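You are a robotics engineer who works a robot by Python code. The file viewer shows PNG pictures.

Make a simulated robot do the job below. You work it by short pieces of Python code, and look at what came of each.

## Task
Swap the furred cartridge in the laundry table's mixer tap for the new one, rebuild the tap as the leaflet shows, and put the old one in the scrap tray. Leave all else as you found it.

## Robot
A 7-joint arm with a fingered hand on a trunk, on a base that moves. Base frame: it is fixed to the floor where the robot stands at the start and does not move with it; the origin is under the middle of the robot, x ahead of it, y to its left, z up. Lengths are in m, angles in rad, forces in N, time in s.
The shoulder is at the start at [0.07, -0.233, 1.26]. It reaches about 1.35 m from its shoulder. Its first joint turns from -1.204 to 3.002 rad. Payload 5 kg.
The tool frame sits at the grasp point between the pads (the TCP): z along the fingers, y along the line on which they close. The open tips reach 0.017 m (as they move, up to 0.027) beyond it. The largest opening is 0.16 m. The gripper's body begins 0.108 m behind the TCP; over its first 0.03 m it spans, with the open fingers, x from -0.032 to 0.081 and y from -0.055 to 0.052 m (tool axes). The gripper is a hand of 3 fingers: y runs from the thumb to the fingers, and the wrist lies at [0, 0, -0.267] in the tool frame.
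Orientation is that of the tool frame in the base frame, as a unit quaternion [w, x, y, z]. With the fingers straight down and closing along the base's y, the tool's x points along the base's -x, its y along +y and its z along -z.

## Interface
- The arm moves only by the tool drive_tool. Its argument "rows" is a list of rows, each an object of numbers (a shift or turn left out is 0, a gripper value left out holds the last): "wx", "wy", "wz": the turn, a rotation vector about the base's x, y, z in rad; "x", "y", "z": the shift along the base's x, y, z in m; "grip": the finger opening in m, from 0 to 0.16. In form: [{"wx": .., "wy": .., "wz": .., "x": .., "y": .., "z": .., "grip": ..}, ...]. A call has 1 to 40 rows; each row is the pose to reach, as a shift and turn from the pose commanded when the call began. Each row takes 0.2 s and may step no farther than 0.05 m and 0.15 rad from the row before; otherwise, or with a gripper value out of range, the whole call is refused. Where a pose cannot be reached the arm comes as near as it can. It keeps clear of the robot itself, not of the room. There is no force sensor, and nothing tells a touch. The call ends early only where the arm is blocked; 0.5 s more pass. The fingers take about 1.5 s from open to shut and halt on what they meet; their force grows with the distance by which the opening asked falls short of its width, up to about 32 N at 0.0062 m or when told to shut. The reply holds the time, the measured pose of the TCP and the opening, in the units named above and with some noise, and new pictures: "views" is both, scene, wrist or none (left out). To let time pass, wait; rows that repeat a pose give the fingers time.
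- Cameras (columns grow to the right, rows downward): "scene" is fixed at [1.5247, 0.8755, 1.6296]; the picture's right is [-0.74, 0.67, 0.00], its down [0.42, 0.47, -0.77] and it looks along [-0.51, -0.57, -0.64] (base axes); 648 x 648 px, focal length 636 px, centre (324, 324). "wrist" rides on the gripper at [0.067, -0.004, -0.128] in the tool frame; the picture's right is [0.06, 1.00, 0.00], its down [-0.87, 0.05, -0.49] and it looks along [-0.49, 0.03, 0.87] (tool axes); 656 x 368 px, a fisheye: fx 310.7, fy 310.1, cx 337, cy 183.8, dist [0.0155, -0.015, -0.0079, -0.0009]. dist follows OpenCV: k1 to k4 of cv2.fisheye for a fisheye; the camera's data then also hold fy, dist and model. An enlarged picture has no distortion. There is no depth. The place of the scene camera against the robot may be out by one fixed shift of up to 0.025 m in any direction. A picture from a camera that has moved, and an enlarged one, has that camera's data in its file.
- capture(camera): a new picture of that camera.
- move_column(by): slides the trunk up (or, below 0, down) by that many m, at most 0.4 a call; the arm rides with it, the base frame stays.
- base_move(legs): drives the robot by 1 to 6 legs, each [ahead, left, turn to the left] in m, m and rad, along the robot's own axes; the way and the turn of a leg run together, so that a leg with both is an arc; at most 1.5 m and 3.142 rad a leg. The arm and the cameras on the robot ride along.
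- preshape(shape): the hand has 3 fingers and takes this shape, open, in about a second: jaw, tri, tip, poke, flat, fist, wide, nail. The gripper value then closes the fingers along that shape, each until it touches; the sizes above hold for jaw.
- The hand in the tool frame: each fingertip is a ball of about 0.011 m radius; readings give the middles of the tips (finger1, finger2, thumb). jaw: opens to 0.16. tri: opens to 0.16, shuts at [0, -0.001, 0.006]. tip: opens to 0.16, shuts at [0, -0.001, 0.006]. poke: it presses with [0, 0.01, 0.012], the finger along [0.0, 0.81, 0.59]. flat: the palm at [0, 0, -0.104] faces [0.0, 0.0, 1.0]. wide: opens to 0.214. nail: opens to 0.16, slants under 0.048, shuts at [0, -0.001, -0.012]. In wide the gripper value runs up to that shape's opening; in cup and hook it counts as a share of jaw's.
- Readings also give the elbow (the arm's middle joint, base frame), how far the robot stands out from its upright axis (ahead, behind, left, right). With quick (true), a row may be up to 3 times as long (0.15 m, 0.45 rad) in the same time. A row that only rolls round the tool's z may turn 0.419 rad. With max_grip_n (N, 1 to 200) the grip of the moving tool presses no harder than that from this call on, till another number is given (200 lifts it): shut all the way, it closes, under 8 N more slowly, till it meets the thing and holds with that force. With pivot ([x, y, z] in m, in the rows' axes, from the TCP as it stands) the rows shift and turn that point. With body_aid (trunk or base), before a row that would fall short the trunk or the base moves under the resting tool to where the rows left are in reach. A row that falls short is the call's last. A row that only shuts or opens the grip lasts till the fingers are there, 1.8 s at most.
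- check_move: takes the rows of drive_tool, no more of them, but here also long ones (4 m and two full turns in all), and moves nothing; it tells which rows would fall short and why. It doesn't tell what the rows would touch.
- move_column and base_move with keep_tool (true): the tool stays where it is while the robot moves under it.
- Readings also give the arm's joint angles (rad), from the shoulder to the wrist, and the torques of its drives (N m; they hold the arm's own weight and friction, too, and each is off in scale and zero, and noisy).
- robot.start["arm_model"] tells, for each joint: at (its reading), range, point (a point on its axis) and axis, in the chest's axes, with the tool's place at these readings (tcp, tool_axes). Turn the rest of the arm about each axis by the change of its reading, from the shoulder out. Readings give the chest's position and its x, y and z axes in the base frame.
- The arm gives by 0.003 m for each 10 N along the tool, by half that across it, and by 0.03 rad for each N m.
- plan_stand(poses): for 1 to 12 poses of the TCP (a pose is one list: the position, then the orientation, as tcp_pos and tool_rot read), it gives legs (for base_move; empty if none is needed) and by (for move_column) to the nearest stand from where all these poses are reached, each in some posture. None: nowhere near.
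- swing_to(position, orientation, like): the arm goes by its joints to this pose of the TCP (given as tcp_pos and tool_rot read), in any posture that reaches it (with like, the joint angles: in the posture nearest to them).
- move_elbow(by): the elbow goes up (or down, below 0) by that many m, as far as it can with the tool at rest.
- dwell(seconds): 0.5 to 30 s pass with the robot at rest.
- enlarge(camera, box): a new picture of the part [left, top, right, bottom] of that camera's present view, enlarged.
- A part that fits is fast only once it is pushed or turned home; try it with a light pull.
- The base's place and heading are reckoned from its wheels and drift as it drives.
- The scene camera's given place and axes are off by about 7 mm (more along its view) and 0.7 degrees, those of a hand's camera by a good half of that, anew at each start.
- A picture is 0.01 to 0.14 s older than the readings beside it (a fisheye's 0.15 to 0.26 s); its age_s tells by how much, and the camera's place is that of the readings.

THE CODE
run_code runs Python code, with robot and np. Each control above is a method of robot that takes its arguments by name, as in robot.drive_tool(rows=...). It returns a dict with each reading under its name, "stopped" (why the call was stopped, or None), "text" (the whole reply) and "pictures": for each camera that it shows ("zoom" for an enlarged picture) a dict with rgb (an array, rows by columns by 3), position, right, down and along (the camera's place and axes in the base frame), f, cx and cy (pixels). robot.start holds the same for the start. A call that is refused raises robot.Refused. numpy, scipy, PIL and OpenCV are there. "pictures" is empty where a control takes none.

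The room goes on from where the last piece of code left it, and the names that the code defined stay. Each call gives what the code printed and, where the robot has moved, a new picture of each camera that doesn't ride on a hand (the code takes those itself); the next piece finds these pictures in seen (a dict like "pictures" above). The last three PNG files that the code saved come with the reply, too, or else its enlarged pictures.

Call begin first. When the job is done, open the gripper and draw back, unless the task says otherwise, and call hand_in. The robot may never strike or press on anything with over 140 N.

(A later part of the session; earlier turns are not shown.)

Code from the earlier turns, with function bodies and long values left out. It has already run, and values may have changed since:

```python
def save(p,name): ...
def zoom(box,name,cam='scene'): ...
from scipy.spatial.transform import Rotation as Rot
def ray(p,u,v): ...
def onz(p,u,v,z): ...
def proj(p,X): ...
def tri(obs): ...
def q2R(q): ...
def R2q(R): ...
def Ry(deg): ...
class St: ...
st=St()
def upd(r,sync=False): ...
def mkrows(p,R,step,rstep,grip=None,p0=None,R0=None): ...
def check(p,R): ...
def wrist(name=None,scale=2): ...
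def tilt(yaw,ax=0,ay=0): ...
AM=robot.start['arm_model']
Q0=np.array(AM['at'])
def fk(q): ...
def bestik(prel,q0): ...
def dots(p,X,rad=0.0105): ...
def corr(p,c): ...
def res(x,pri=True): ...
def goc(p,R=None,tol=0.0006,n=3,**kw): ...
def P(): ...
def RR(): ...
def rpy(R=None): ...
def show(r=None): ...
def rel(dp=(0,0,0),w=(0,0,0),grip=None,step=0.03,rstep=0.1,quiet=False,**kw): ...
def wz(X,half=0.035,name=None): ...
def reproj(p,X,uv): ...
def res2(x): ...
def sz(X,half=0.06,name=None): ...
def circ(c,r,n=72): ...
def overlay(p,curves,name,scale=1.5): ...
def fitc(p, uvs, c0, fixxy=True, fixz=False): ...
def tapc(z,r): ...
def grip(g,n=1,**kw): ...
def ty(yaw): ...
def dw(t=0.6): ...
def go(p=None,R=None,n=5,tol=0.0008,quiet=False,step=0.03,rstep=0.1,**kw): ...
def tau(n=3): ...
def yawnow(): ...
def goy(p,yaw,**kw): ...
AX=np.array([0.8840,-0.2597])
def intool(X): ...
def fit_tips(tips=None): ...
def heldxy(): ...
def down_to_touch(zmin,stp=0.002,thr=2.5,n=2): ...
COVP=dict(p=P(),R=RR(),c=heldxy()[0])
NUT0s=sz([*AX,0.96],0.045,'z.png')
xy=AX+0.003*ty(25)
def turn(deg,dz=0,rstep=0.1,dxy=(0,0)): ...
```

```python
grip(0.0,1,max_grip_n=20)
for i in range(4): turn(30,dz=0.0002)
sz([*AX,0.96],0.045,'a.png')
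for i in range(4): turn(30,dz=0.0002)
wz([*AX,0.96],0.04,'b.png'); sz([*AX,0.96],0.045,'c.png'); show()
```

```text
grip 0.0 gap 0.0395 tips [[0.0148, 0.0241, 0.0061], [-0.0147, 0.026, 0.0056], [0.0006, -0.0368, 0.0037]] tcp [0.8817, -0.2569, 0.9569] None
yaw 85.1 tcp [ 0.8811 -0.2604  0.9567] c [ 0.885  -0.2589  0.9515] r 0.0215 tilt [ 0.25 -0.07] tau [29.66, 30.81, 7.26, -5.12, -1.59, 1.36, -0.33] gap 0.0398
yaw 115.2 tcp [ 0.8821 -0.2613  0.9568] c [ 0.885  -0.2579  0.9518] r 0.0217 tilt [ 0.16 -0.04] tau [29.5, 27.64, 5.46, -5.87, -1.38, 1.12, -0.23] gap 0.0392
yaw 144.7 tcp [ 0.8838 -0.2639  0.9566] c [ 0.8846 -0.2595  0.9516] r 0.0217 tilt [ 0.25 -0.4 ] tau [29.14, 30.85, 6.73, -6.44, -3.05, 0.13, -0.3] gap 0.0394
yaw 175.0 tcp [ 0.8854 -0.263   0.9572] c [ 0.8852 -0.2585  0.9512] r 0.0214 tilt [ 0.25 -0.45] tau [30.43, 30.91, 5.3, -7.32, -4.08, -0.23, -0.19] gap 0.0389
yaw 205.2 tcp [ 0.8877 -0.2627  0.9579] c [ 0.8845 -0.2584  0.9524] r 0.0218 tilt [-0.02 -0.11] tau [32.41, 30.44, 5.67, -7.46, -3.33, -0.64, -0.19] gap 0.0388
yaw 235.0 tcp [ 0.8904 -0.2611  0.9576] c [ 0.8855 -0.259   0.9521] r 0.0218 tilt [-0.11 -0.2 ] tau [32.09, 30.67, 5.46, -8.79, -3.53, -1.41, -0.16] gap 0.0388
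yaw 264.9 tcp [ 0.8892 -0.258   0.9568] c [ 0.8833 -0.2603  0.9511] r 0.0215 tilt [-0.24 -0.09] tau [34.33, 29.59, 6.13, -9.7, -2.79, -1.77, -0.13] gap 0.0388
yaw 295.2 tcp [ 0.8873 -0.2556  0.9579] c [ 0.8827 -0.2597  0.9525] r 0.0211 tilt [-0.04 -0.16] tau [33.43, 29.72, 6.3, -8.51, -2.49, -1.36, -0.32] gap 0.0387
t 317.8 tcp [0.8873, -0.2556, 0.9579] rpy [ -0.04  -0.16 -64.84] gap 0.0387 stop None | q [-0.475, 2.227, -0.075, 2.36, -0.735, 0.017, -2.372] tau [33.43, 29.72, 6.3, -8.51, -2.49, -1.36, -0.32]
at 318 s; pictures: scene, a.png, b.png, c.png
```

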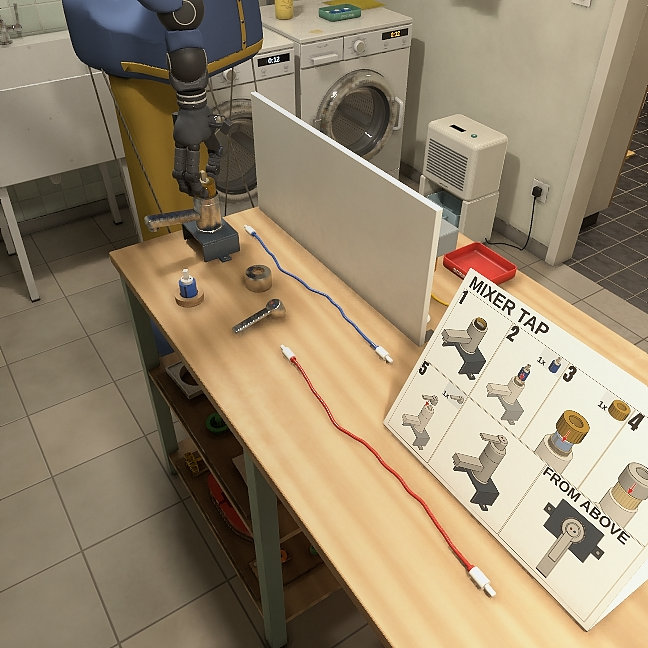

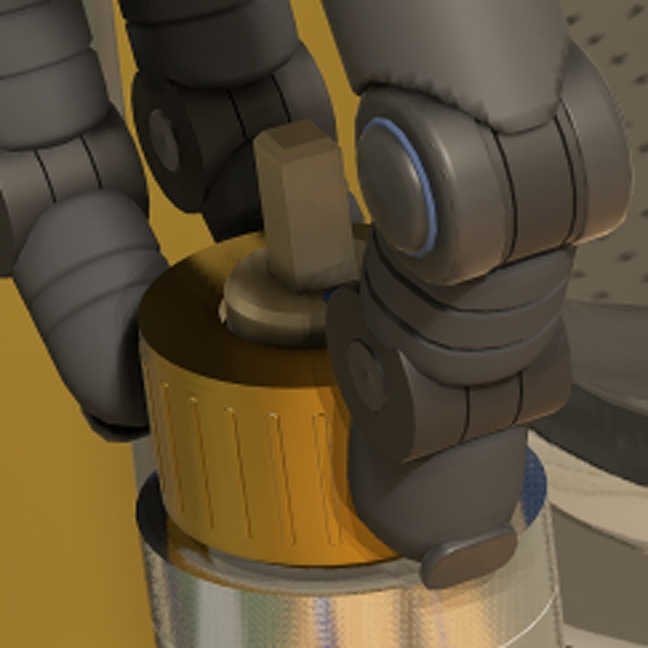

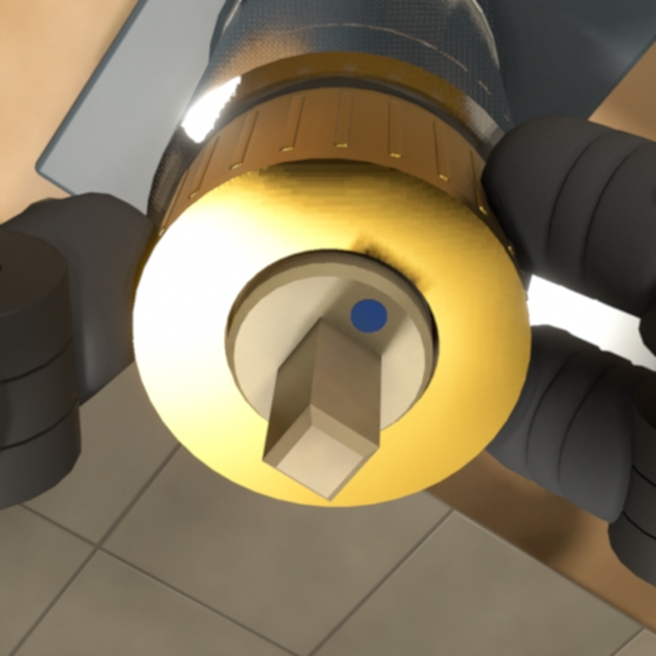

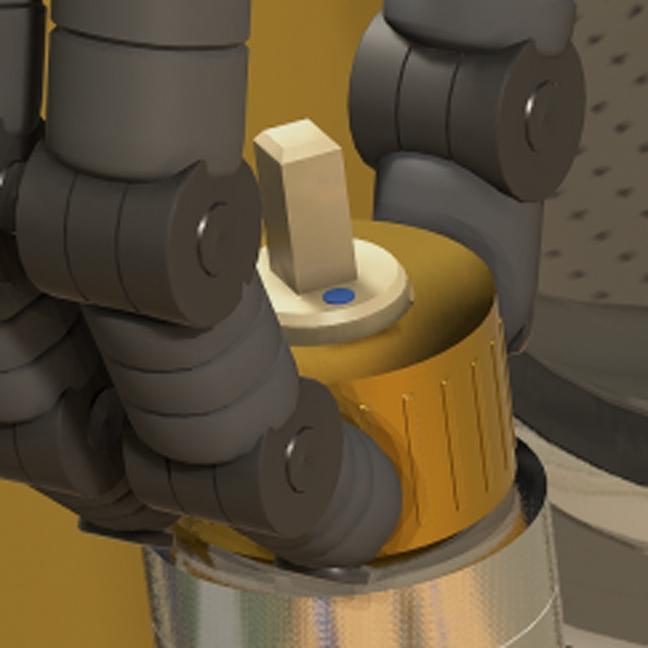

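```python
def jac():
    q=np.array(st.last['joint angles']); C=np.array(st.last['chest axes']).T
    R=np.eye(3); t=np.zeros(3); ax=[]; pt=[]
    for i in range(7):
        a=np.array(AM['axis'][i]); a=a/np.linalg.norm(a); p=np.array(AM['point'][i])
        ax.append(R@a); pt.append(R@p+t)
        Ri=Rot.from_rotvec(a*(q[i]-Q0[i])).as_matrix(); t=R@(p-Ri@p)+t; R=R@Ri
    tcp=R@np.array(AM['tcp'])+t
    return np.array([C@np.cross(a,tcp-p) for a,p in zip(ax,pt)])  # 7x3: tau = J F
TB=np.array([-0.12,0.12])
def flat(t=None):
    t=np.array(st.last['joint torques']) if t is None else t
    J=jac(); return np.linalg.solve(J[4:6,:2],t[4:6]-TB)
print('F',flat())
grip(0.05,1); grip(0.068,2); dw(); print(P(),flat())
def rewind(yaw,z,off=0.0035):
    go([*AX,z],n=1,quiet=True)
    d=np.radians(yaw-yawnow())
    rel(w=[0,0,d],rstep=0.14,quiet=True)
    goy([*(AX+off*ty(yaw)),z],yaw,n=4,quiet=True)
def turn(deg,dz=0,rstep=0.1,off=0.0035,k=0.6):
    F=flat(); dxy=-k*F/6700*(np.linalg.norm(F)>1.5)
    piv=np.r_[-off*ty(yawnow()),0]
    r=rel([dxy[0],dxy[1],dz],[0,0,np.radians(deg)],rstep=rstep,quiet=True,pivot=[float(v) for v in piv])
    c,rad=heldxy(); print('yaw %.1f'%yawnow(),'tcp',P(),'c',c,'F',flat().round(1),'tilt',rpy()[:2].round(2),'tau',r['joint torques'],'gap',r['finger_gap'])
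    return r
turned=270
rewind(20,0.958); sz([*AX,0.96],0.045,'a.png')
grip(0.0,2,max_grip_n=8); grip(0.0,1,max_grip_n=18); y0=yawnow()
for i in range(7): turn(40,dz=0.0003)
turned+=yawnow()-y0
wz([*AX,0.96],0.04,'b.png'); sz([*AX,0.96],0.045,'c.png'); show()
```

```text
F [8.1057 2.8666]
grip 0.05 gap 0.0525 tips [[0.0142, 0.0343, 0.0058], [-0.0152, 0.0336, 0.0062], [-0.0004, -0.0416, 0.0048]] tcp [0.8899, -0.2563, 0.9573] None
grip 0.068 gap 0.0678 tips [[0.015, 0.0446, 0.0061], [-0.015, 0.0453, 0.008], [-0.0003, -0.047, 0.0046]] tcp [0.8901, -0.2561, 0.9572] None
[ 0.8901 -0.2561  0.9572] [0.4307 0.1973]
grip 0.0 gap 0.0407 tips [[0.015, 0.024, 0.0054], [-0.0147, 0.0258, 0.0071], [-0.0002, -0.0382, 0.0054]] tcp [0.8822, -0.2567, 0.9576] None
grip 0.0 gap 0.0402 tips [[0.0149, 0.0233, 0.0057], [-0.0145, 0.0245, 0.0062], [-0.0005, -0.0384, 0.0043]] tcp [0.8822, -0.2566, 0.9574] None
yaw 60.1 tcp [ 0.8796 -0.2572  0.9573] c [ 0.8849 -0.259   0.9517] F [-1.9 -0.4] tilt [-0.29 -0.5 ] tau [32.04, 29.09, 9.5, -6.39, 0.47, 0.4, -0.24] gap 0.0393
yaw 100.2 tcp [ 0.8804 -0.2609  0.9578] c [ 0.8858 -0.2596  0.9524] F [-4.  5.] tilt [ 0.15 -0.18] tau [33.57, 29.7, 10.15, -7.65, 1.84, -0.77, -0.28] gap 0.0394
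yaw 140.1 tcp [ 0.8814 -0.2649  0.9583] c [ 0.8847 -0.2604  0.9529] F [-7.9  2.5] tilt [0. 0.] tau [33.34, 28.53, 9.98, -6.57, 2.86, 0.22, -0.37] gap 0.0394
yaw 180.1 tcp [ 0.8838 -0.2647  0.9581] c [ 0.8834 -0.2591  0.9527] F [-8.9  2.1] tilt [ 0.23 -0.23] tau [34.55, 26.98, 9.47, -6.05, 3.15, 0.42, -0.34] gap 0.0393
yaw 219.9 tcp [ 0.8861 -0.2628  0.9581] c [ 0.8813 -0.26    0.9521] F [-6.7 -2. ] tilt [ 0.1 -0.4] tau [31.51, 29.98, 10.1, -5.34, 1.88, 1.26, -0.46] gap 0.0393
yaw 260.3 tcp [ 0.8914 -0.2591  0.9589] c [ 0.8858 -0.2585  0.9532] F [-0.7 -4.1] tilt [ 0.03 -0.32] tau [32.89, 28.27, 7.85, -6.67, -0.39, 1.21, -0.04] gap 0.0392
yaw 299.8 tcp [ 0.888  -0.2562  0.9587] c [ 0.8833 -0.2593  0.9529] F [ 0.1 -4. ] tilt [ 0.21 -0.14] tau [31.5, 27.9, 5.4, -6.21, -0.65, 1.11, -0.29] gap 0.0392
t 345.7 tcp [0.888, -0.2562, 0.9587] rpy [  0.21  -0.14 -60.16] gap 0.0392 stop None | q [-0.475, 2.225, -0.068, 2.365, -0.744, 0.012, -2.449] tau [31.5, 27.9, 5.4, -6.21, -0.65, 1.11, -0.29]
at 346 s; pictures: scene, a.png, b.png, c.png
```

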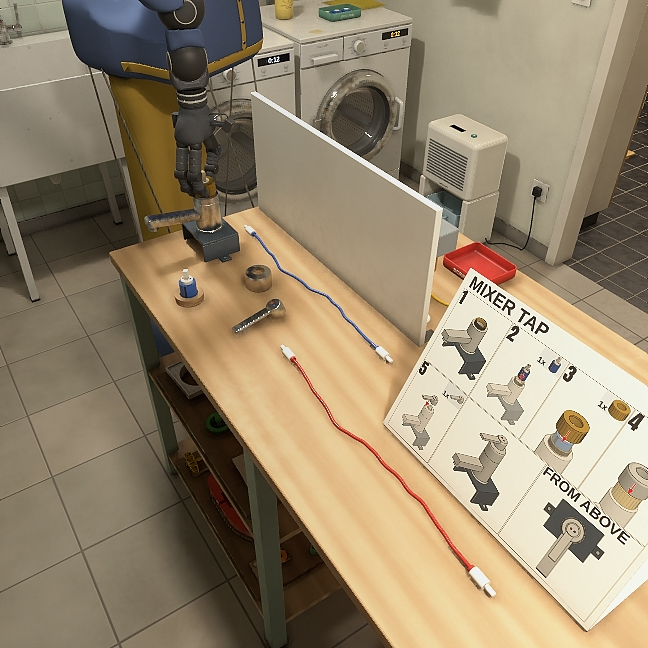

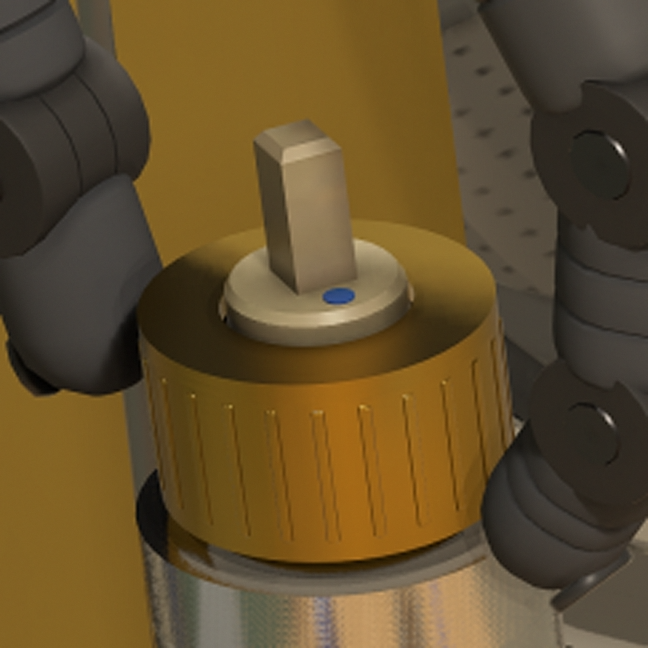

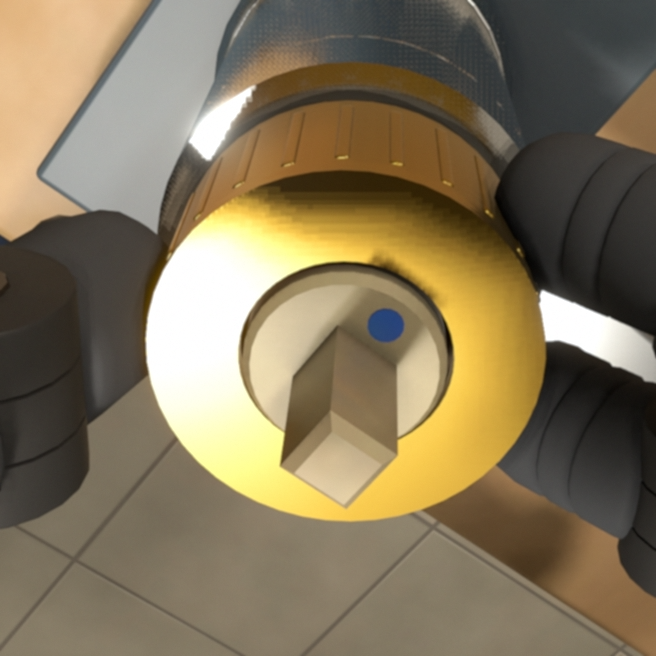

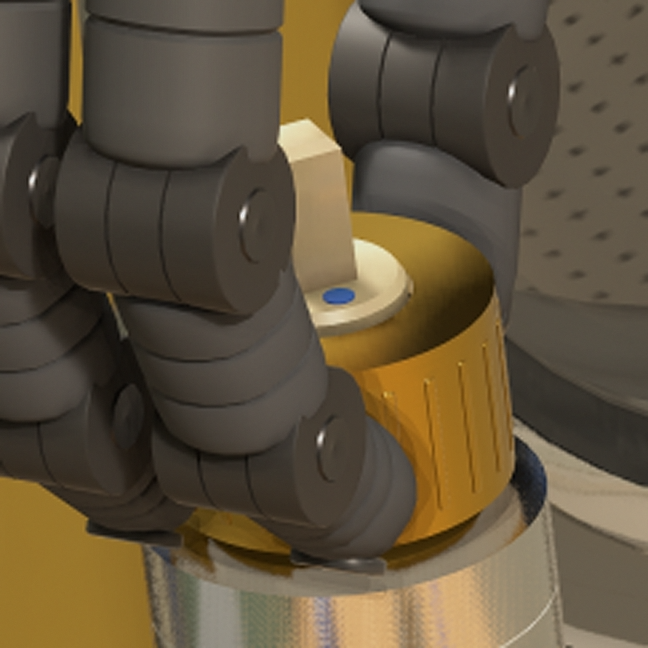

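```python
def pulltest(d=0.004):
    t0=tau(2); z0=P()[2]; rel([0,0,d],step=0.002,quiet=True); t=tau(2)-t0; z1=P()[2]
    print('pull: rose %.4f of %.4f'%(z1-z0,d),'dtau',t.round(2),st.last['fingertips'])
    return z1-z0,t
dz,t=pulltest(); sz([*AX,0.96],0.045,'a.png')
```

```text
pull: rose 0.0017 of 0.0040 dtau [ 3.56  2.28  0.96 -0.4  -0.48 -0.15 -0.05] [[0.0149, 0.0233, 0.0057], [-0.0145, 0.0255, 0.0072], [0.0, -0.0383, 0.0049]]
at 348 s; pictures: scene, a.png
```

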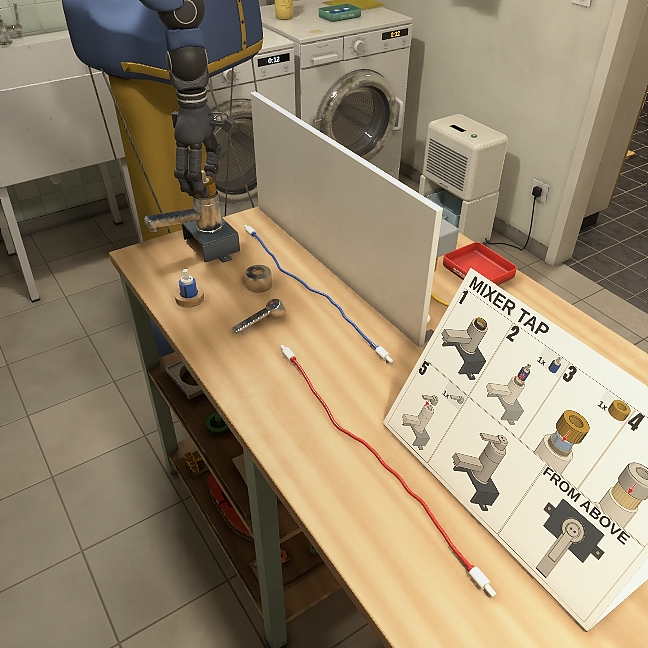

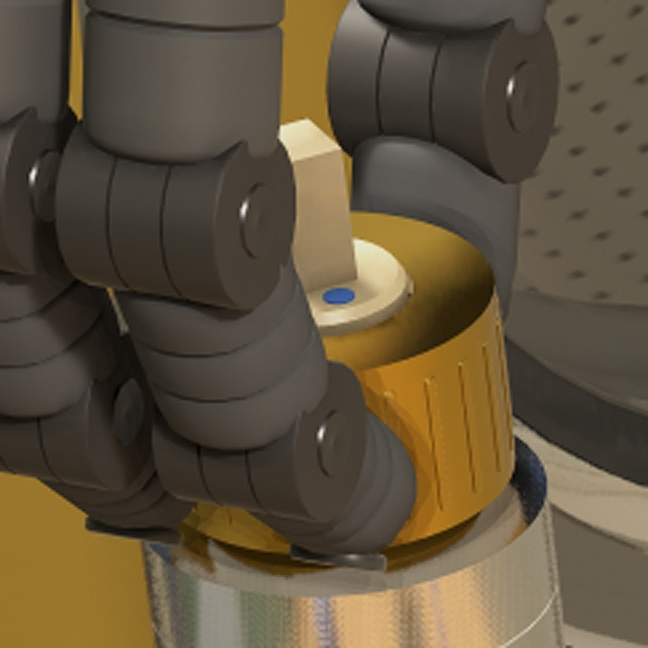

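```python
def stroke_off(z):
    global turned
    grip(0.05,1); grip(0.068,1)
    rewind(20,z); sz([*AX,0.96],0.045,'a.png')
    grip(0.0,2,max_grip_n=8); grip(0.0,1,max_grip_n=18); y0=yawnow()
    rel([0,0,0.002],quiet=True)
    for i in range(7): turn(40,dz=0.0002,off=0.004)
    turned+=yawnow()-y0; print('turned',turned)
    return pulltest(0.003)
rel([0,0,-0.003],quiet=True)
stroke_off(0.959)
wz([*AX,0.96],0.04,'b.png'); sz([*AX,0.96],0.045,'c.png'); show()
```

```text
grip 0.05 gap 0.0507 tips [[0.0148, 0.0354, 0.0078], [-0.015, 0.0346, 0.0057], [0.0, -0.0383, 0.0049]] tcp [0.8875, -0.2581, 0.9609] None
grip 0.068 gap 0.0682 tips [[0.0151, 0.0431, 0.0066], [-0.0149, 0.044, 0.0065], [0.0004, -0.0469, 0.0048]] tcp [0.888, -0.2575, 0.9598] None
grip 0.0 gap 0.0408 tips [[0.0152, 0.025, 0.0059], [-0.0153, 0.0256, 0.0061], [0.001, -0.0369, 0.0051]] tcp [0.8827, -0.255, 0.9578] None
grip 0.0 gap 0.0398 tips [[0.0152, 0.025, 0.0059], [-0.0146, 0.0246, 0.0066], [0.0, -0.0368, 0.0039]] tcp [0.8826, -0.2551, 0.9576] None
yaw 60.2 tcp [ 0.8807 -0.2587  0.959 ] c [ 0.8846 -0.2606  0.9528] F [-5.5 -3.1] tilt [ 0.24 -0.27] tau [35.75, 29.91, 10.35, -4.71, 1.35, 1.39, -0.31] gap 0.0399
yaw 100.0 tcp [ 0.8815 -0.2601  0.9584] c [ 0.8857 -0.2597  0.952 ] F [0.2 3.9] tilt [0.5  0.12] tau [37.86, 31.01, 10.91, -7.76, 0.31, -0.88, -0.29] gap 0.0394
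yaw 140.1 tcp [ 0.8833 -0.2632  0.9584] c [ 0.887  -0.2606  0.9523] F [-3.8 -0.1] tilt [0.28 0.22] tau [35.19, 29.1, 10.67, -7.01, 1.15, 0.49, -0.15] gap 0.0394
yaw 180.2 tcp [ 0.886  -0.2643  0.9591] c [ 0.8856 -0.2603  0.9528] F [-5.3  0.1] tilt [ 0.46 -0.12] tau [35.98, 30.71, 11.02, -6.3, 1.68, 0.59, -0.18] gap 0.0392
yaw 220.3 tcp [ 0.8871 -0.2619  0.9596] c [ 0.8842 -0.2591  0.9534] F [-4.  -0.6] tilt [ 0.24 -0.33] tau [36.4, 30.26, 9.72, -5.21, 1.14, 0.64, -0.25] gap 0.0392
yaw 260.0 tcp [ 0.8884 -0.2602  0.9603] c [ 0.8843 -0.2589  0.9541] F [ 2.9 -5.3] tilt [0.32 0.03] tau [34.54, 29.89, 6.82, -5.94, -1.77, 1.18, -0.22] gap 0.0395
yaw 300.4 tcp [ 0.8869 -0.257   0.9614] c [ 0.8829 -0.2586  0.9552] F [ 2.2 -5. ] tilt [0.44 0.38] tau [35.06, 29.46, 7.47, -5.07, -1.49, 1.18, -0.2] gap 0.039
turned 830.3509236380215
pull: rose 0.0005 of 0.0030 dtau [ 5.26  1.99  3.12 -3.08  0.4  -1.56  0.  ] [[0.0154, 0.0245, 0.0069], [-0.015, 0.0241, 0.006], [-0.0005, -0.0367, 0.0055]]
t 379.5 tcp [0.887, -0.2566, 0.9619] rpy [  0.4    0.23 -59.65] gap 0.0388 stop None | q [-0.466, 2.224, -0.068, 2.37, -0.75, 0.009, -2.452] tau [40.48, 32.14, 10.53, -8.7, -0.92, -0.49, -0.25]
at 379 s; pictures: scene, a.png, b.png, c.png
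```

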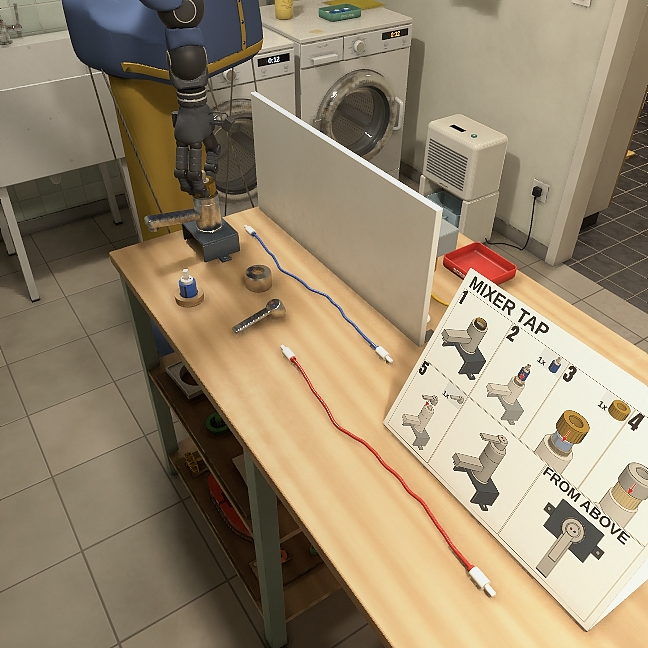

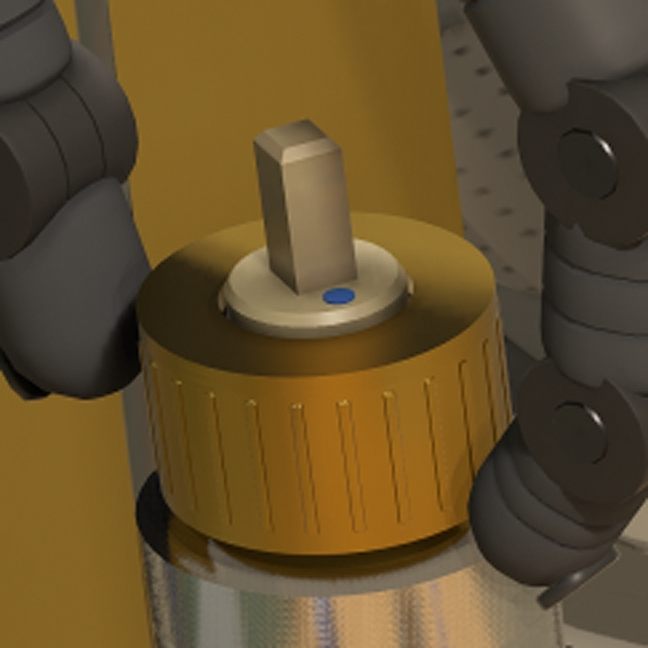

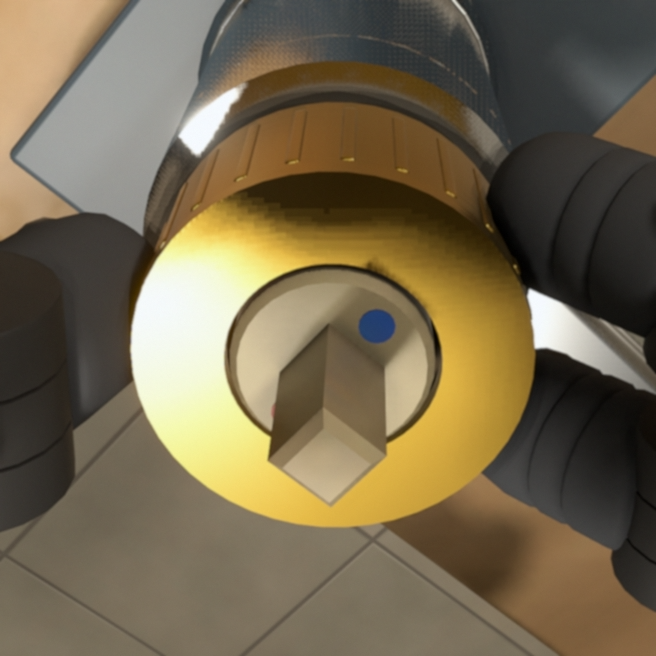

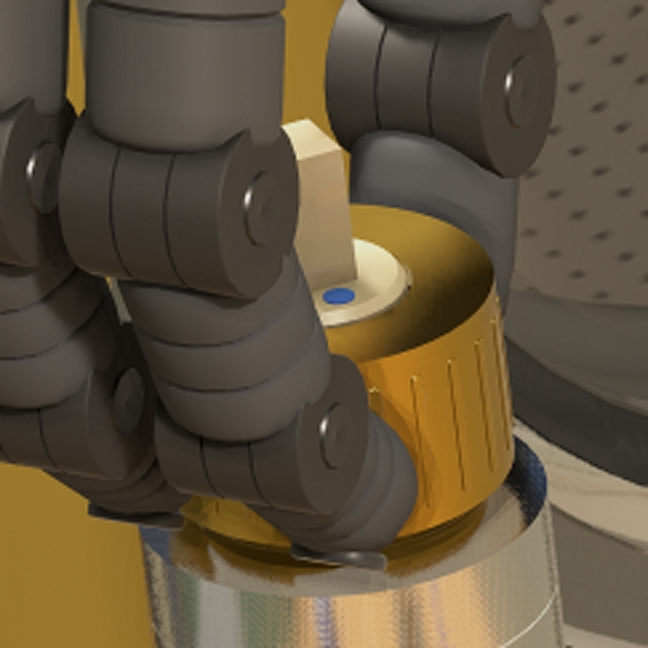

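```python
rel([0,0,-0.004],quiet=True)
stroke_off(0.960)
wz([*AX,0.96],0.04,'b.png'); sz([*AX,0.96],0.045,'c.png'); show()
```

```text
grip 0.05 gap 0.0515 tips [[0.0155, 0.0353, 0.0059], [-0.0152, 0.0344, 0.0063], [0.0, -0.0391, 0.0054]] tcp [0.8884, -0.2575, 0.9619] None
grip 0.068 gap 0.0682 tips [[0.0145, 0.0439, 0.0063], [-0.0148, 0.0441, 0.0059], [-0.0005, -0.0473, 0.0042]] tcp [0.8887, -0.2574, 0.962] None
grip 0.0 gap 0.0414 tips [[0.0143, 0.0249, 0.0059], [-0.015, 0.0254, 0.0063], [0.0006, -0.0388, 0.0047]] tcp [0.8837, -0.2551, 0.9614] None
grip 0.0 gap 0.04 tips [[0.0143, 0.0249, 0.0059], [-0.0146, 0.0258, 0.0062], [0.0, -0.0381, 0.0058]] tcp [0.8837, -0.2553, 0.9613] None
yaw 60.0 tcp [ 0.8799 -0.2573  0.9605] c [ 0.8843 -0.2576  0.9546] F [ 0.4 -2.3] tilt [ 0.36 -0.07] tau [32.32, 30.49, 9.41, -6.31, -0.55, 0.66, -0.29] gap 0.0392
yaw 100.1 tcp [ 0.8807 -0.2615  0.9617] c [ 0.8843 -0.2589  0.9558] F [2.4 3.8] tilt [ 0.22 -0.26] tau [34.41, 30.43, 9.12, -8.27, -0.45, -1.06, -0.3] gap 0.0395
yaw 139.8 tcp [ 0.8818 -0.2632  0.9613] c [ 0.8832 -0.2584  0.9562] F [-0.   3.1] tilt [ 0.29 -0.14] tau [34.68, 31.37, 10.71, -7.47, 0.27, -0.65, -0.14] gap 0.0395
yaw 179.8 tcp [ 0.8854 -0.2641  0.9625] c [ 0.8836 -0.2586  0.9567] F [-4.8 -2.9] tilt [0.34 0.  ] tau [34.81, 29.26, 9.32, -6.43, 1.15, 1.3, -0.21] gap 0.0386
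yaw 219.8 tcp [ 0.8875 -0.2622  0.9616] c [ 0.8827 -0.2593  0.956 ] F [-2.3  2.1] tilt [ 0.39 -0.26] tau [35.45, 29.11, 8.38, -6.39, 0.91, -0.2, -0.1] gap 0.0385
yaw 260.3 tcp [ 0.8889 -0.2601  0.9629] c [ 0.8833 -0.261   0.9573] F [-0.4 -4.1] tilt [ 0.36 -0.46] tau [34.08, 27.55, 8.61, -5.9, -0.5, 1.19, -0.12] gap 0.0385
yaw 300.1 tcp [ 0.8891 -0.2574  0.9639] c [ 0.8853 -0.2617  0.9583] F [-0.2 -1.8] tilt [-0.04 -0.16] tau [32.88, 28.22, 6.94, -6.43, -0.27, 0.58, -0.21] gap 0.0385
turned 1110.3002579081008
pull: rose 0.0026 of 0.0030 dtau [ 1.23  0.1   0.81 -1.15  0.22 -0.72 -0.08] [[0.015, 0.0222, 0.0054], [-0.0154, 0.024, 0.0058], [-0.0001, -0.0386, 0.0042]]
t 411.5 tcp [0.8883, -0.2561, 0.9665] rpy [ -0.06   0.1  -60.  ] gap 0.0391 stop None | q [-0.45, 2.213, -0.066, 2.367, -0.764, 0.03, -2.454] tau [33.12, 28.94, 8.22, -7.68, 0.05, 0.14, -0.2]
at 412 s; pictures: scene, a.png, b.png, c.png
```

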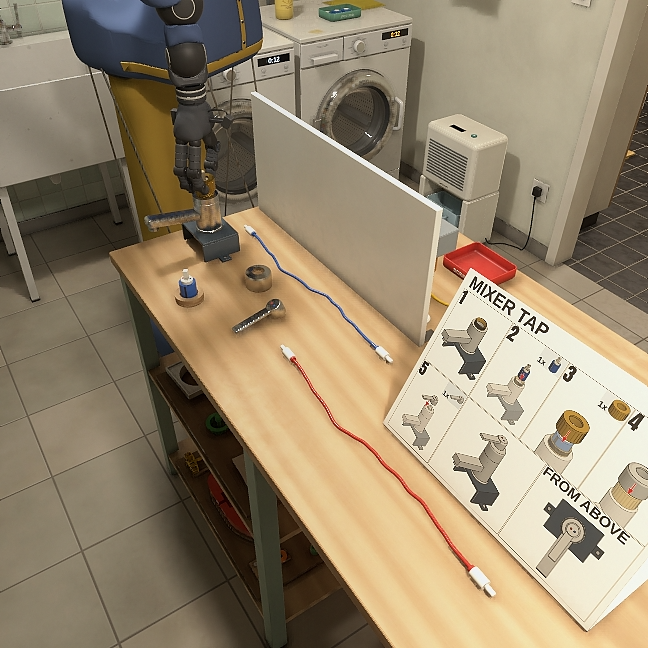

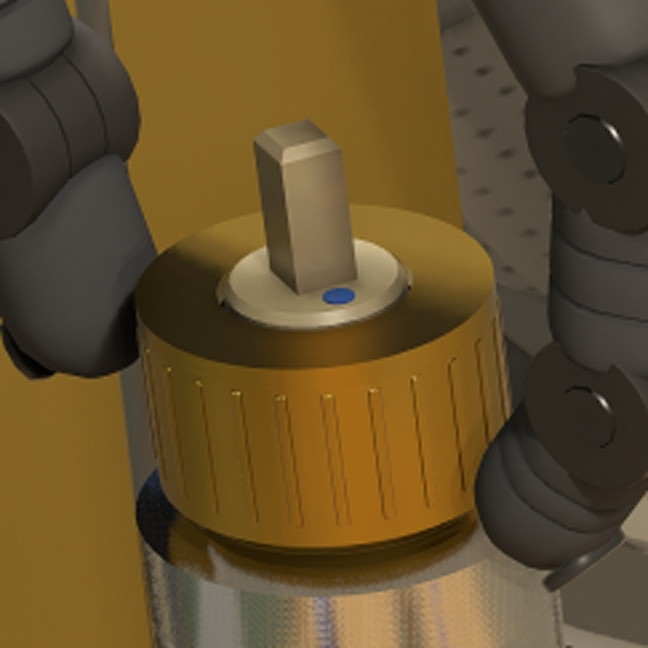

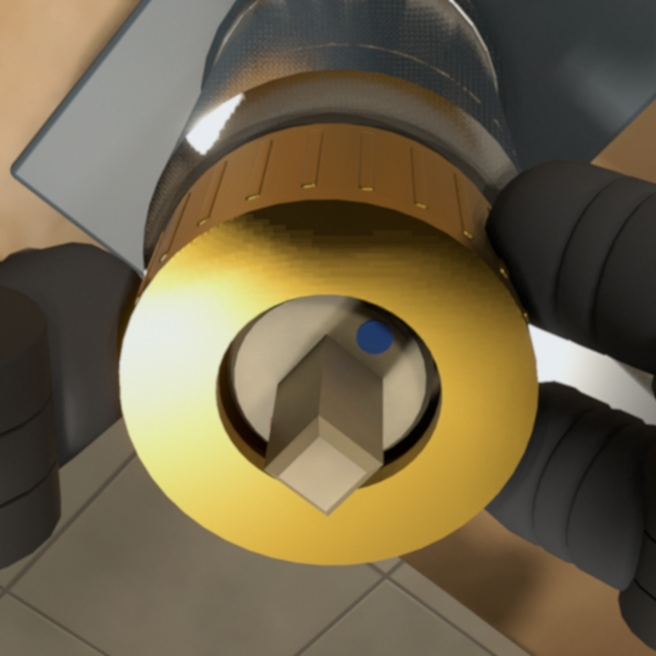

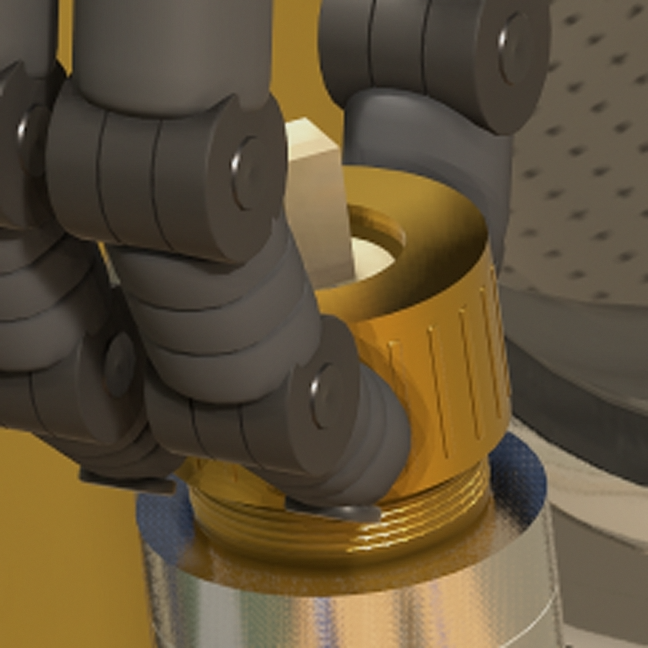

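```python
rel([0,0,0.02],step=0.003); print(flat())
sz([*AX,0.96],0.045,'a.png')
rel([0,0,0.05],step=0.008)
goy(None,200,n=0)
OLD0=sz([*AX,0.96],0.045,'b.png')
wz(P(),0.05,'c.png')
```

```text
t 413.2 tcp [0.887, -0.2581, 0.9879] rpy [ -0.06   0.1  -60.  ] gap 0.0391 stop None | q [-0.4, 2.236, -0.082, 2.379, -0.766, 0.066, -2.445] tau [31.51, 29.04, 7.94, -7.59, -0.26, 0.25, -0.21]
[ 0.1977 -0.5912]
t 414.9 tcp [0.8871, -0.2579, 1.0369] rpy [ -0.11   0.2  -60.  ] gap 0.0392 stop None | q [-0.278, 2.267, -0.099, 2.393, -0.801, 0.162, -2.438] tau [29.12, 29.43, 7.2, -8.88, -0.25, 0.06, -0.22]
t 418.9 tcp [0.8877, -0.2582, 1.0388] rpy [   0.26   -0.51 -160.08] gap 0.0392 stop None | q [-0.265, 2.217, -0.068, 2.389, -0.866, 0.169, -0.702] tau [29.93, 31.12, 8.28, -9.06, -0.27, 0.01, -0.2]
at 419 s; pictures: scene, a.png, b.png, c.png
```

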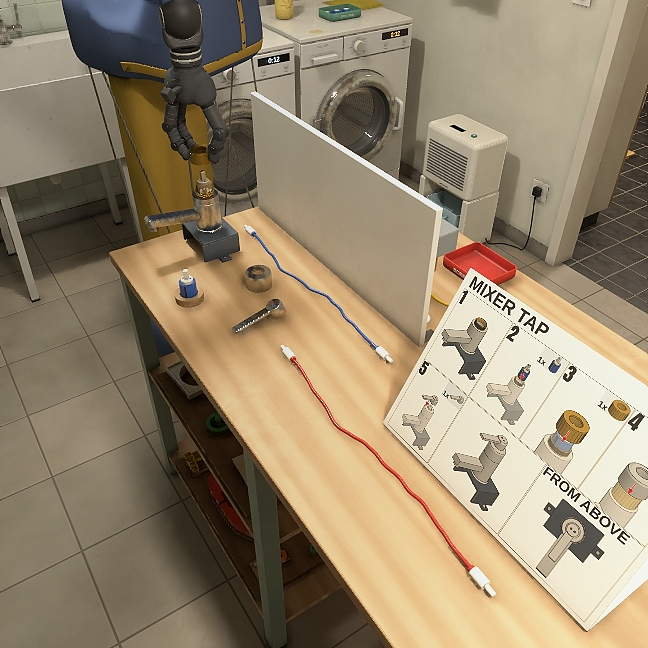

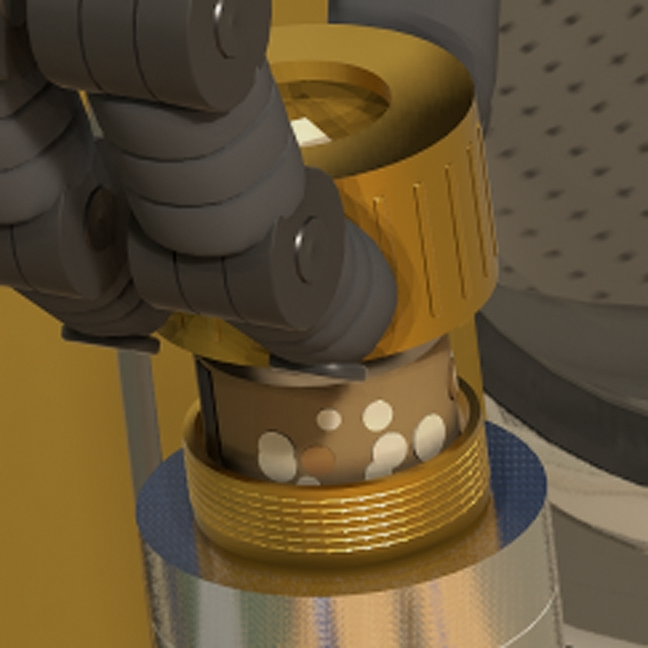

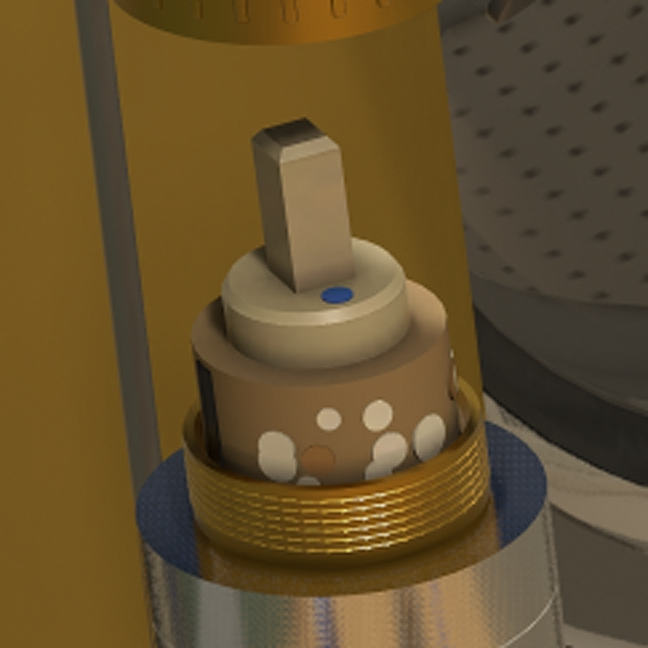

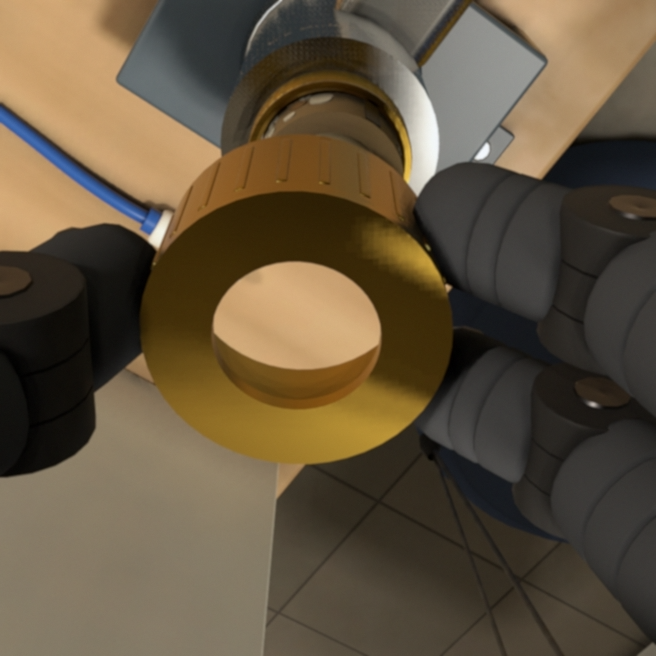

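```python
goy([0.975,-0.04,1.04],171,n=0)
goy([0.975,-0.04,0.83],171,n=3,step=0.025)
print(down_to_touch(0.817))
sz([0.975,-0.04,0.82],0.06,'b.png')
```

```text
t 420.9 tcp [0.9776, -0.0396, 1.0385] rpy [  0.12  -0.11 171.4 ] gap 0.0392 stop None | q [-0.534, 2.243, 0.066, 1.85, -0.873, 0.393, -0.513] tau [43.82, 30.11, 10.43, -10.78, 0.08, 0.2, -0.2]
t 424.9 tcp [0.9742, -0.0411, 0.8312] rpy [  0.26  -0.32 170.94] gap 0.0392 stop None | q [-0.953, 2.208, 0.166, 1.758, -0.648, 0.204, -0.476] tau [50.41, 22.4, 8.41, -10.26, 0.11, 0.31, -0.19]
   [ 0.9744 -0.0391  0.8283] [-0.45 -1.22  0.48  0.53 -0.02 -0.02 -0.07]
   [ 0.975  -0.0401  0.8271] [-0.56 -0.8   0.39 -0.54  0.05 -0.08 -0.05]
   [ 0.9752 -0.0398  0.8239] [-0.07 -0.4   0.07  0.34 -0.1  -0.17 -0.07]
   [ 0.9742 -0.04    0.823 ] [ 0.08 -0.75 -0.15  0.17 -0.12  0.    0.01]
   [ 0.974  -0.0403  0.8207] [-0.62 -0.72 -0.42  0.08  0.04  0.15 -0.08]
   [ 0.9746 -0.0403  0.821 ] [-2.76 -1.35 -1.16  0.33 -0.37 -0.12 -0.1 ]
True
at 436 s; pictures: scene, b.png
```

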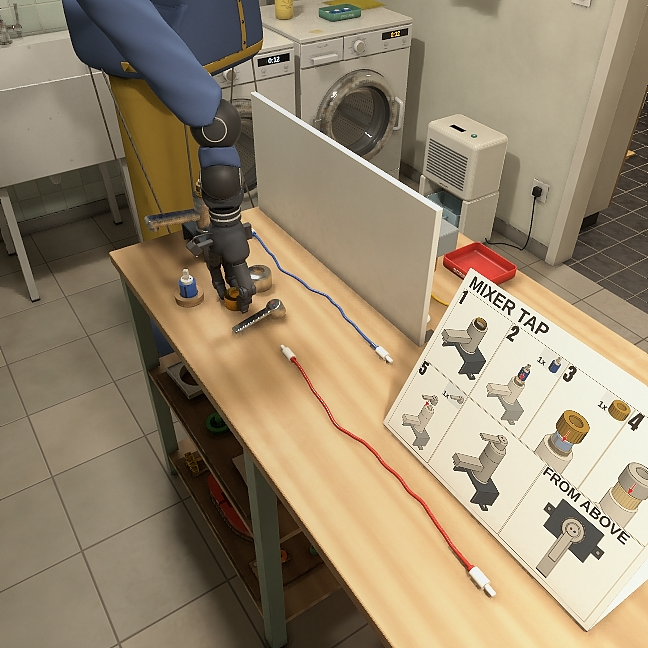

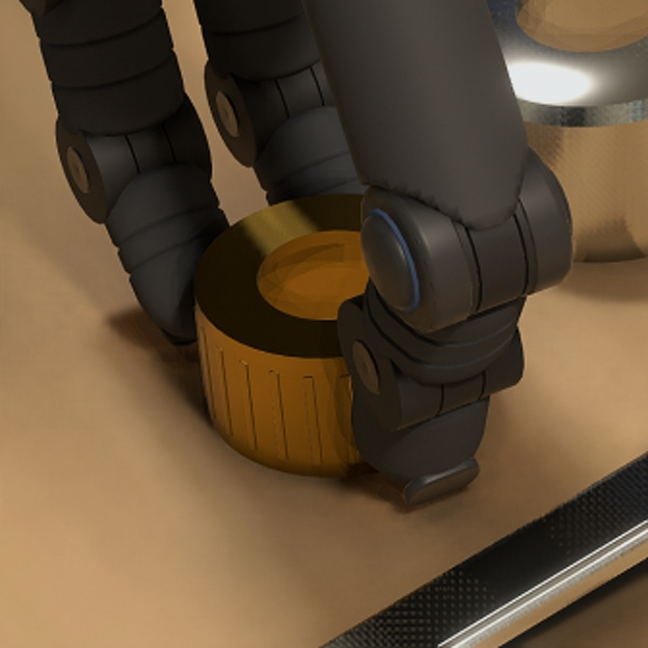

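```python
rel([0,0,0.001]); NUTP=dict(p=P(),R=RR(),c=heldxy()[0])
grip(0.05,2); grip(0.062,2)
rel([0,0,0.06],step=0.015)
NUTP['pic']=wz([*NUTP['c'][:2],0.827],0.05,'a.png')
goy([0.96,-0.06,1.04],171,n=0,quiet=True)
goy([*AX,1.04],171)
OLD0w=wz([*AX,0.965],0.04,'b.png')
overlay(OLD0,[circ([*AX,z],r) for z,r in((0.959,0.0175),(0.946,0.0205),(0.935,0.028),(0.967,0.012))],'c.png')
```

```text
t 436.2 tcp [0.9741, -0.0406, 0.8213] rpy [  0.26  -0.32 170.94] gap 0.0391 stop None | q [-0.976, 2.21, 0.173, 1.751, -0.635, 0.199, -0.475] tau [50.24, 20.3, 7.6, -9.86, 0.04, 0.25, -0.25]
grip 0.05 gap 0.0497 tips [[0.0149, 0.0359, 0.0074], [-0.0147, 0.0346, 0.0068], [-0.0001, -0.0386, 0.0042]] tcp [0.9728, -0.0395, 0.82] None
grip 0.062 gap 0.0615 tips [[0.0149, 0.041, 0.0058], [-0.0147, 0.0416, 0.0066], [-0.0004, -0.0431, 0.0049]] tcp [0.9728, -0.0396, 0.8201] None
t 439.9 tcp [0.9742, -0.0417, 0.8815] rpy [  0.24  -0.1  170.94] gap 0.0615 stop None | q [-0.845, 2.21, 0.134, 1.794, -0.705, 0.239, -0.478] tau [48.94, 23.13, 8.65, -9.28, -0.31, 0.2, -0.04]
t 446.1 tcp [0.8851, -0.2614, 1.0389] rpy [  0.13  -0.22 170.82] gap 0.0615 stop None | q [-0.26, 2.171, -0.023, 2.4, -0.93, 0.162, -0.18] tau [27.91, 30.16, 9.04, -8.48, 0.02, 0.05, -0.18]
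at 446 s; pictures: scene, a.png, b.png, c.png
```

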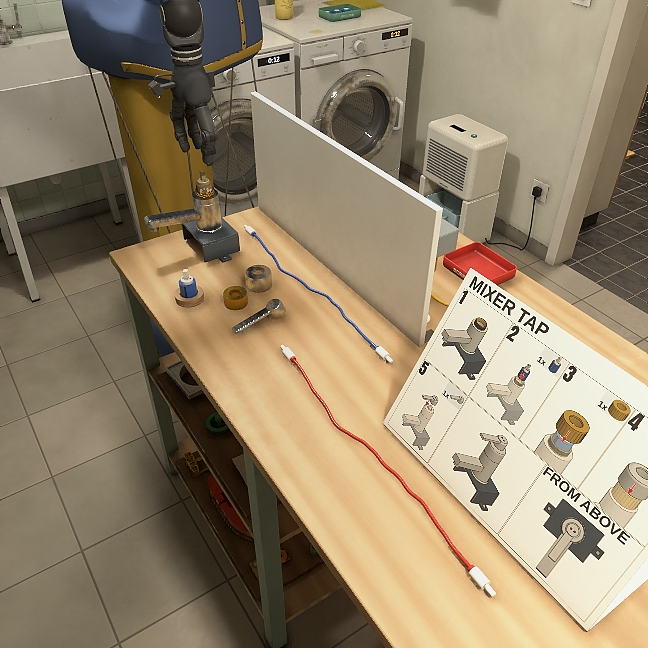

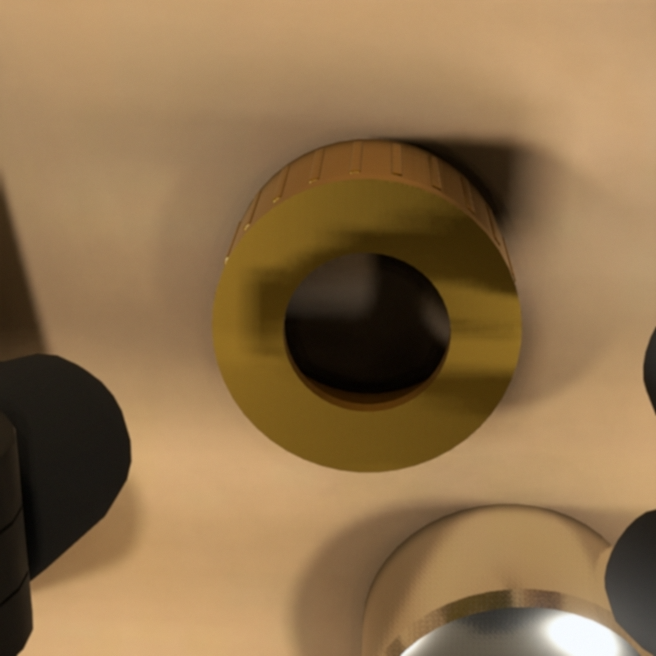

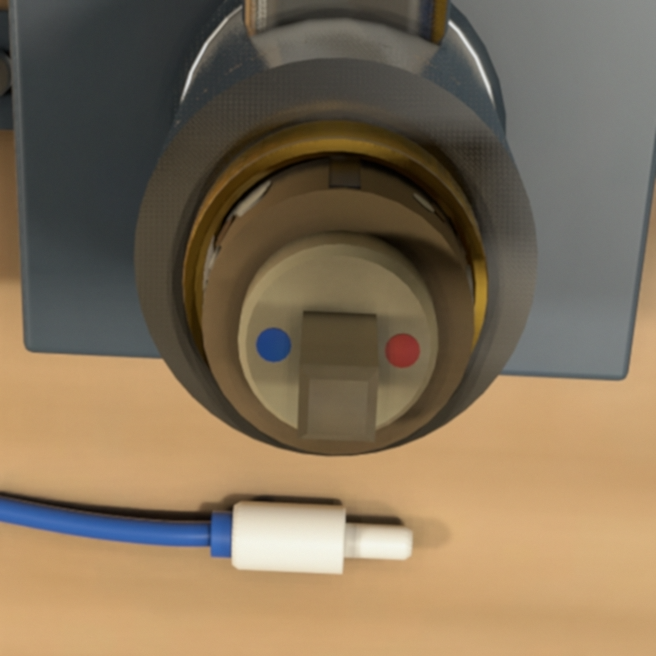

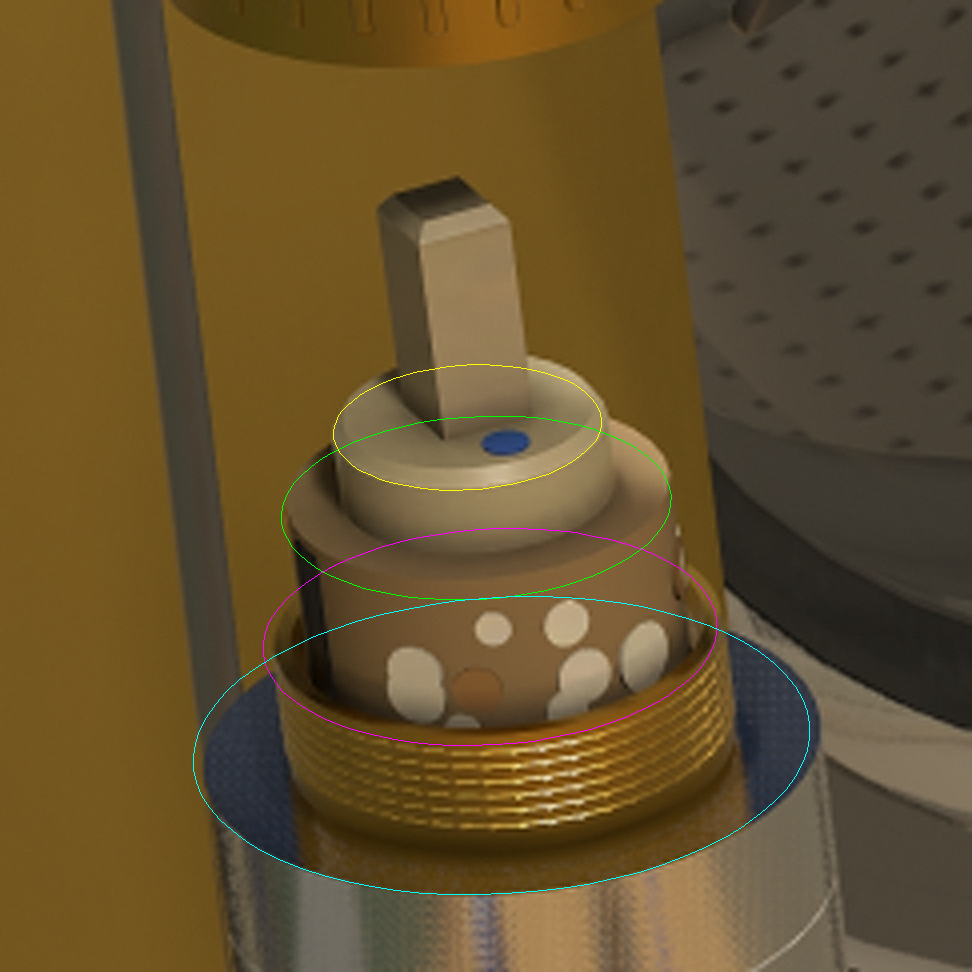

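```python
xy=AX+0.003*ty(171)
goy([*xy,0.99],171,n=2,step=0.015,quiet=True)
goy([*xy,0.9615],171,step=0.01,n=6)
grip(0.0,2,max_grip_n=8); print(heldxy())
grip(0.0,2,max_grip_n=20); print(heldxy(),flat())
OLDG=dict(p=P(),R=RR(),pic=wz([*AX,0.965],0.04,'a.png'),spic=sz([*AX,0.96],0.045,'b.png')); t0=tau(2)
for i in range(4):
    rel([0,0,0.003],step=0.002,quiet=True); t=tau(2); print(P(),(t-t0).round(2),flat(t),st.last['fingertips'])
sz([*AX,0.96],0.045,'c.png')
```

```text
t 452.6 tcp [0.8838, -0.2629, 0.9624] rpy [ -0.11  -0.01 170.94] gap 0.0615 stop None | q [-0.463, 2.124, 0.012, 2.377, -0.878, 0.002, -0.195] tau [30.33, 30.7, 8.9, -6.9, -0.13, -0.05, -0.13]
grip 0.0 gap 0.0263 tips [[0.0147, 0.0188, 0.0056], [-0.0151, 0.0197, 0.0063], [0.0003, -0.03, 0.0047]] tcp [0.8838, -0.2628, 0.9622] None
(array([ 0.8834, -0.2596,  0.9567]), np.float64(0.01589727947697877))
grip 0.0 gap 0.0249 tips [[0.014, 0.0178, 0.0058], [-0.0145, 0.0176, 0.0056], [0.0005, -0.0293, 0.005]] tcp [0.8837, -0.2629, 0.9623] None
(array([ 0.8842, -0.2593,  0.9568]), np.float64(0.014663771712042317)) [0.259  0.9434]
[ 0.8841 -0.2622  0.9633] [ 0.11  0.14  0.69  0.29  0.21  0.05 -0.02] [-0.47    0.8912] [[0.014, 0.0178, 0.0058], [-0.0145, 0.0176, 0.0056], [0.0005, -0.0293, 0.005]]
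[ 0.8845 -0.2625  0.9676] [-0.9   0.46  0.16 -0.04 -0.13  0.22  0.02] [ 0.195  -0.0316] [[0.014, 0.0178, 0.0058], [-0.0151, 0.0182, 0.0072], [0.0005, -0.0293, 0.005]]
[ 0.8839 -0.2609  0.9713] [-0.55 -0.75  0.62 -0.04 -0.15  0.24  0.03] [ 0.2278 -0.1033] [[0.014, 0.0178, 0.0058], [-0.0151, 0.0182, 0.0072], [0.0005, -0.0293, 0.005]]
[ 0.8854 -0.2634  0.9721] [-0.52  0.25  0.15 -0.85 -0.26  0.16  0.09] [0.5913 0.0424] [[0.014, 0.0178, 0.0058], [-0.0157, 0.0173, 0.0062], [0.0005, -0.0293, 0.005]]
at 464 s; pictures: scene, a.png, b.png, c.png
```

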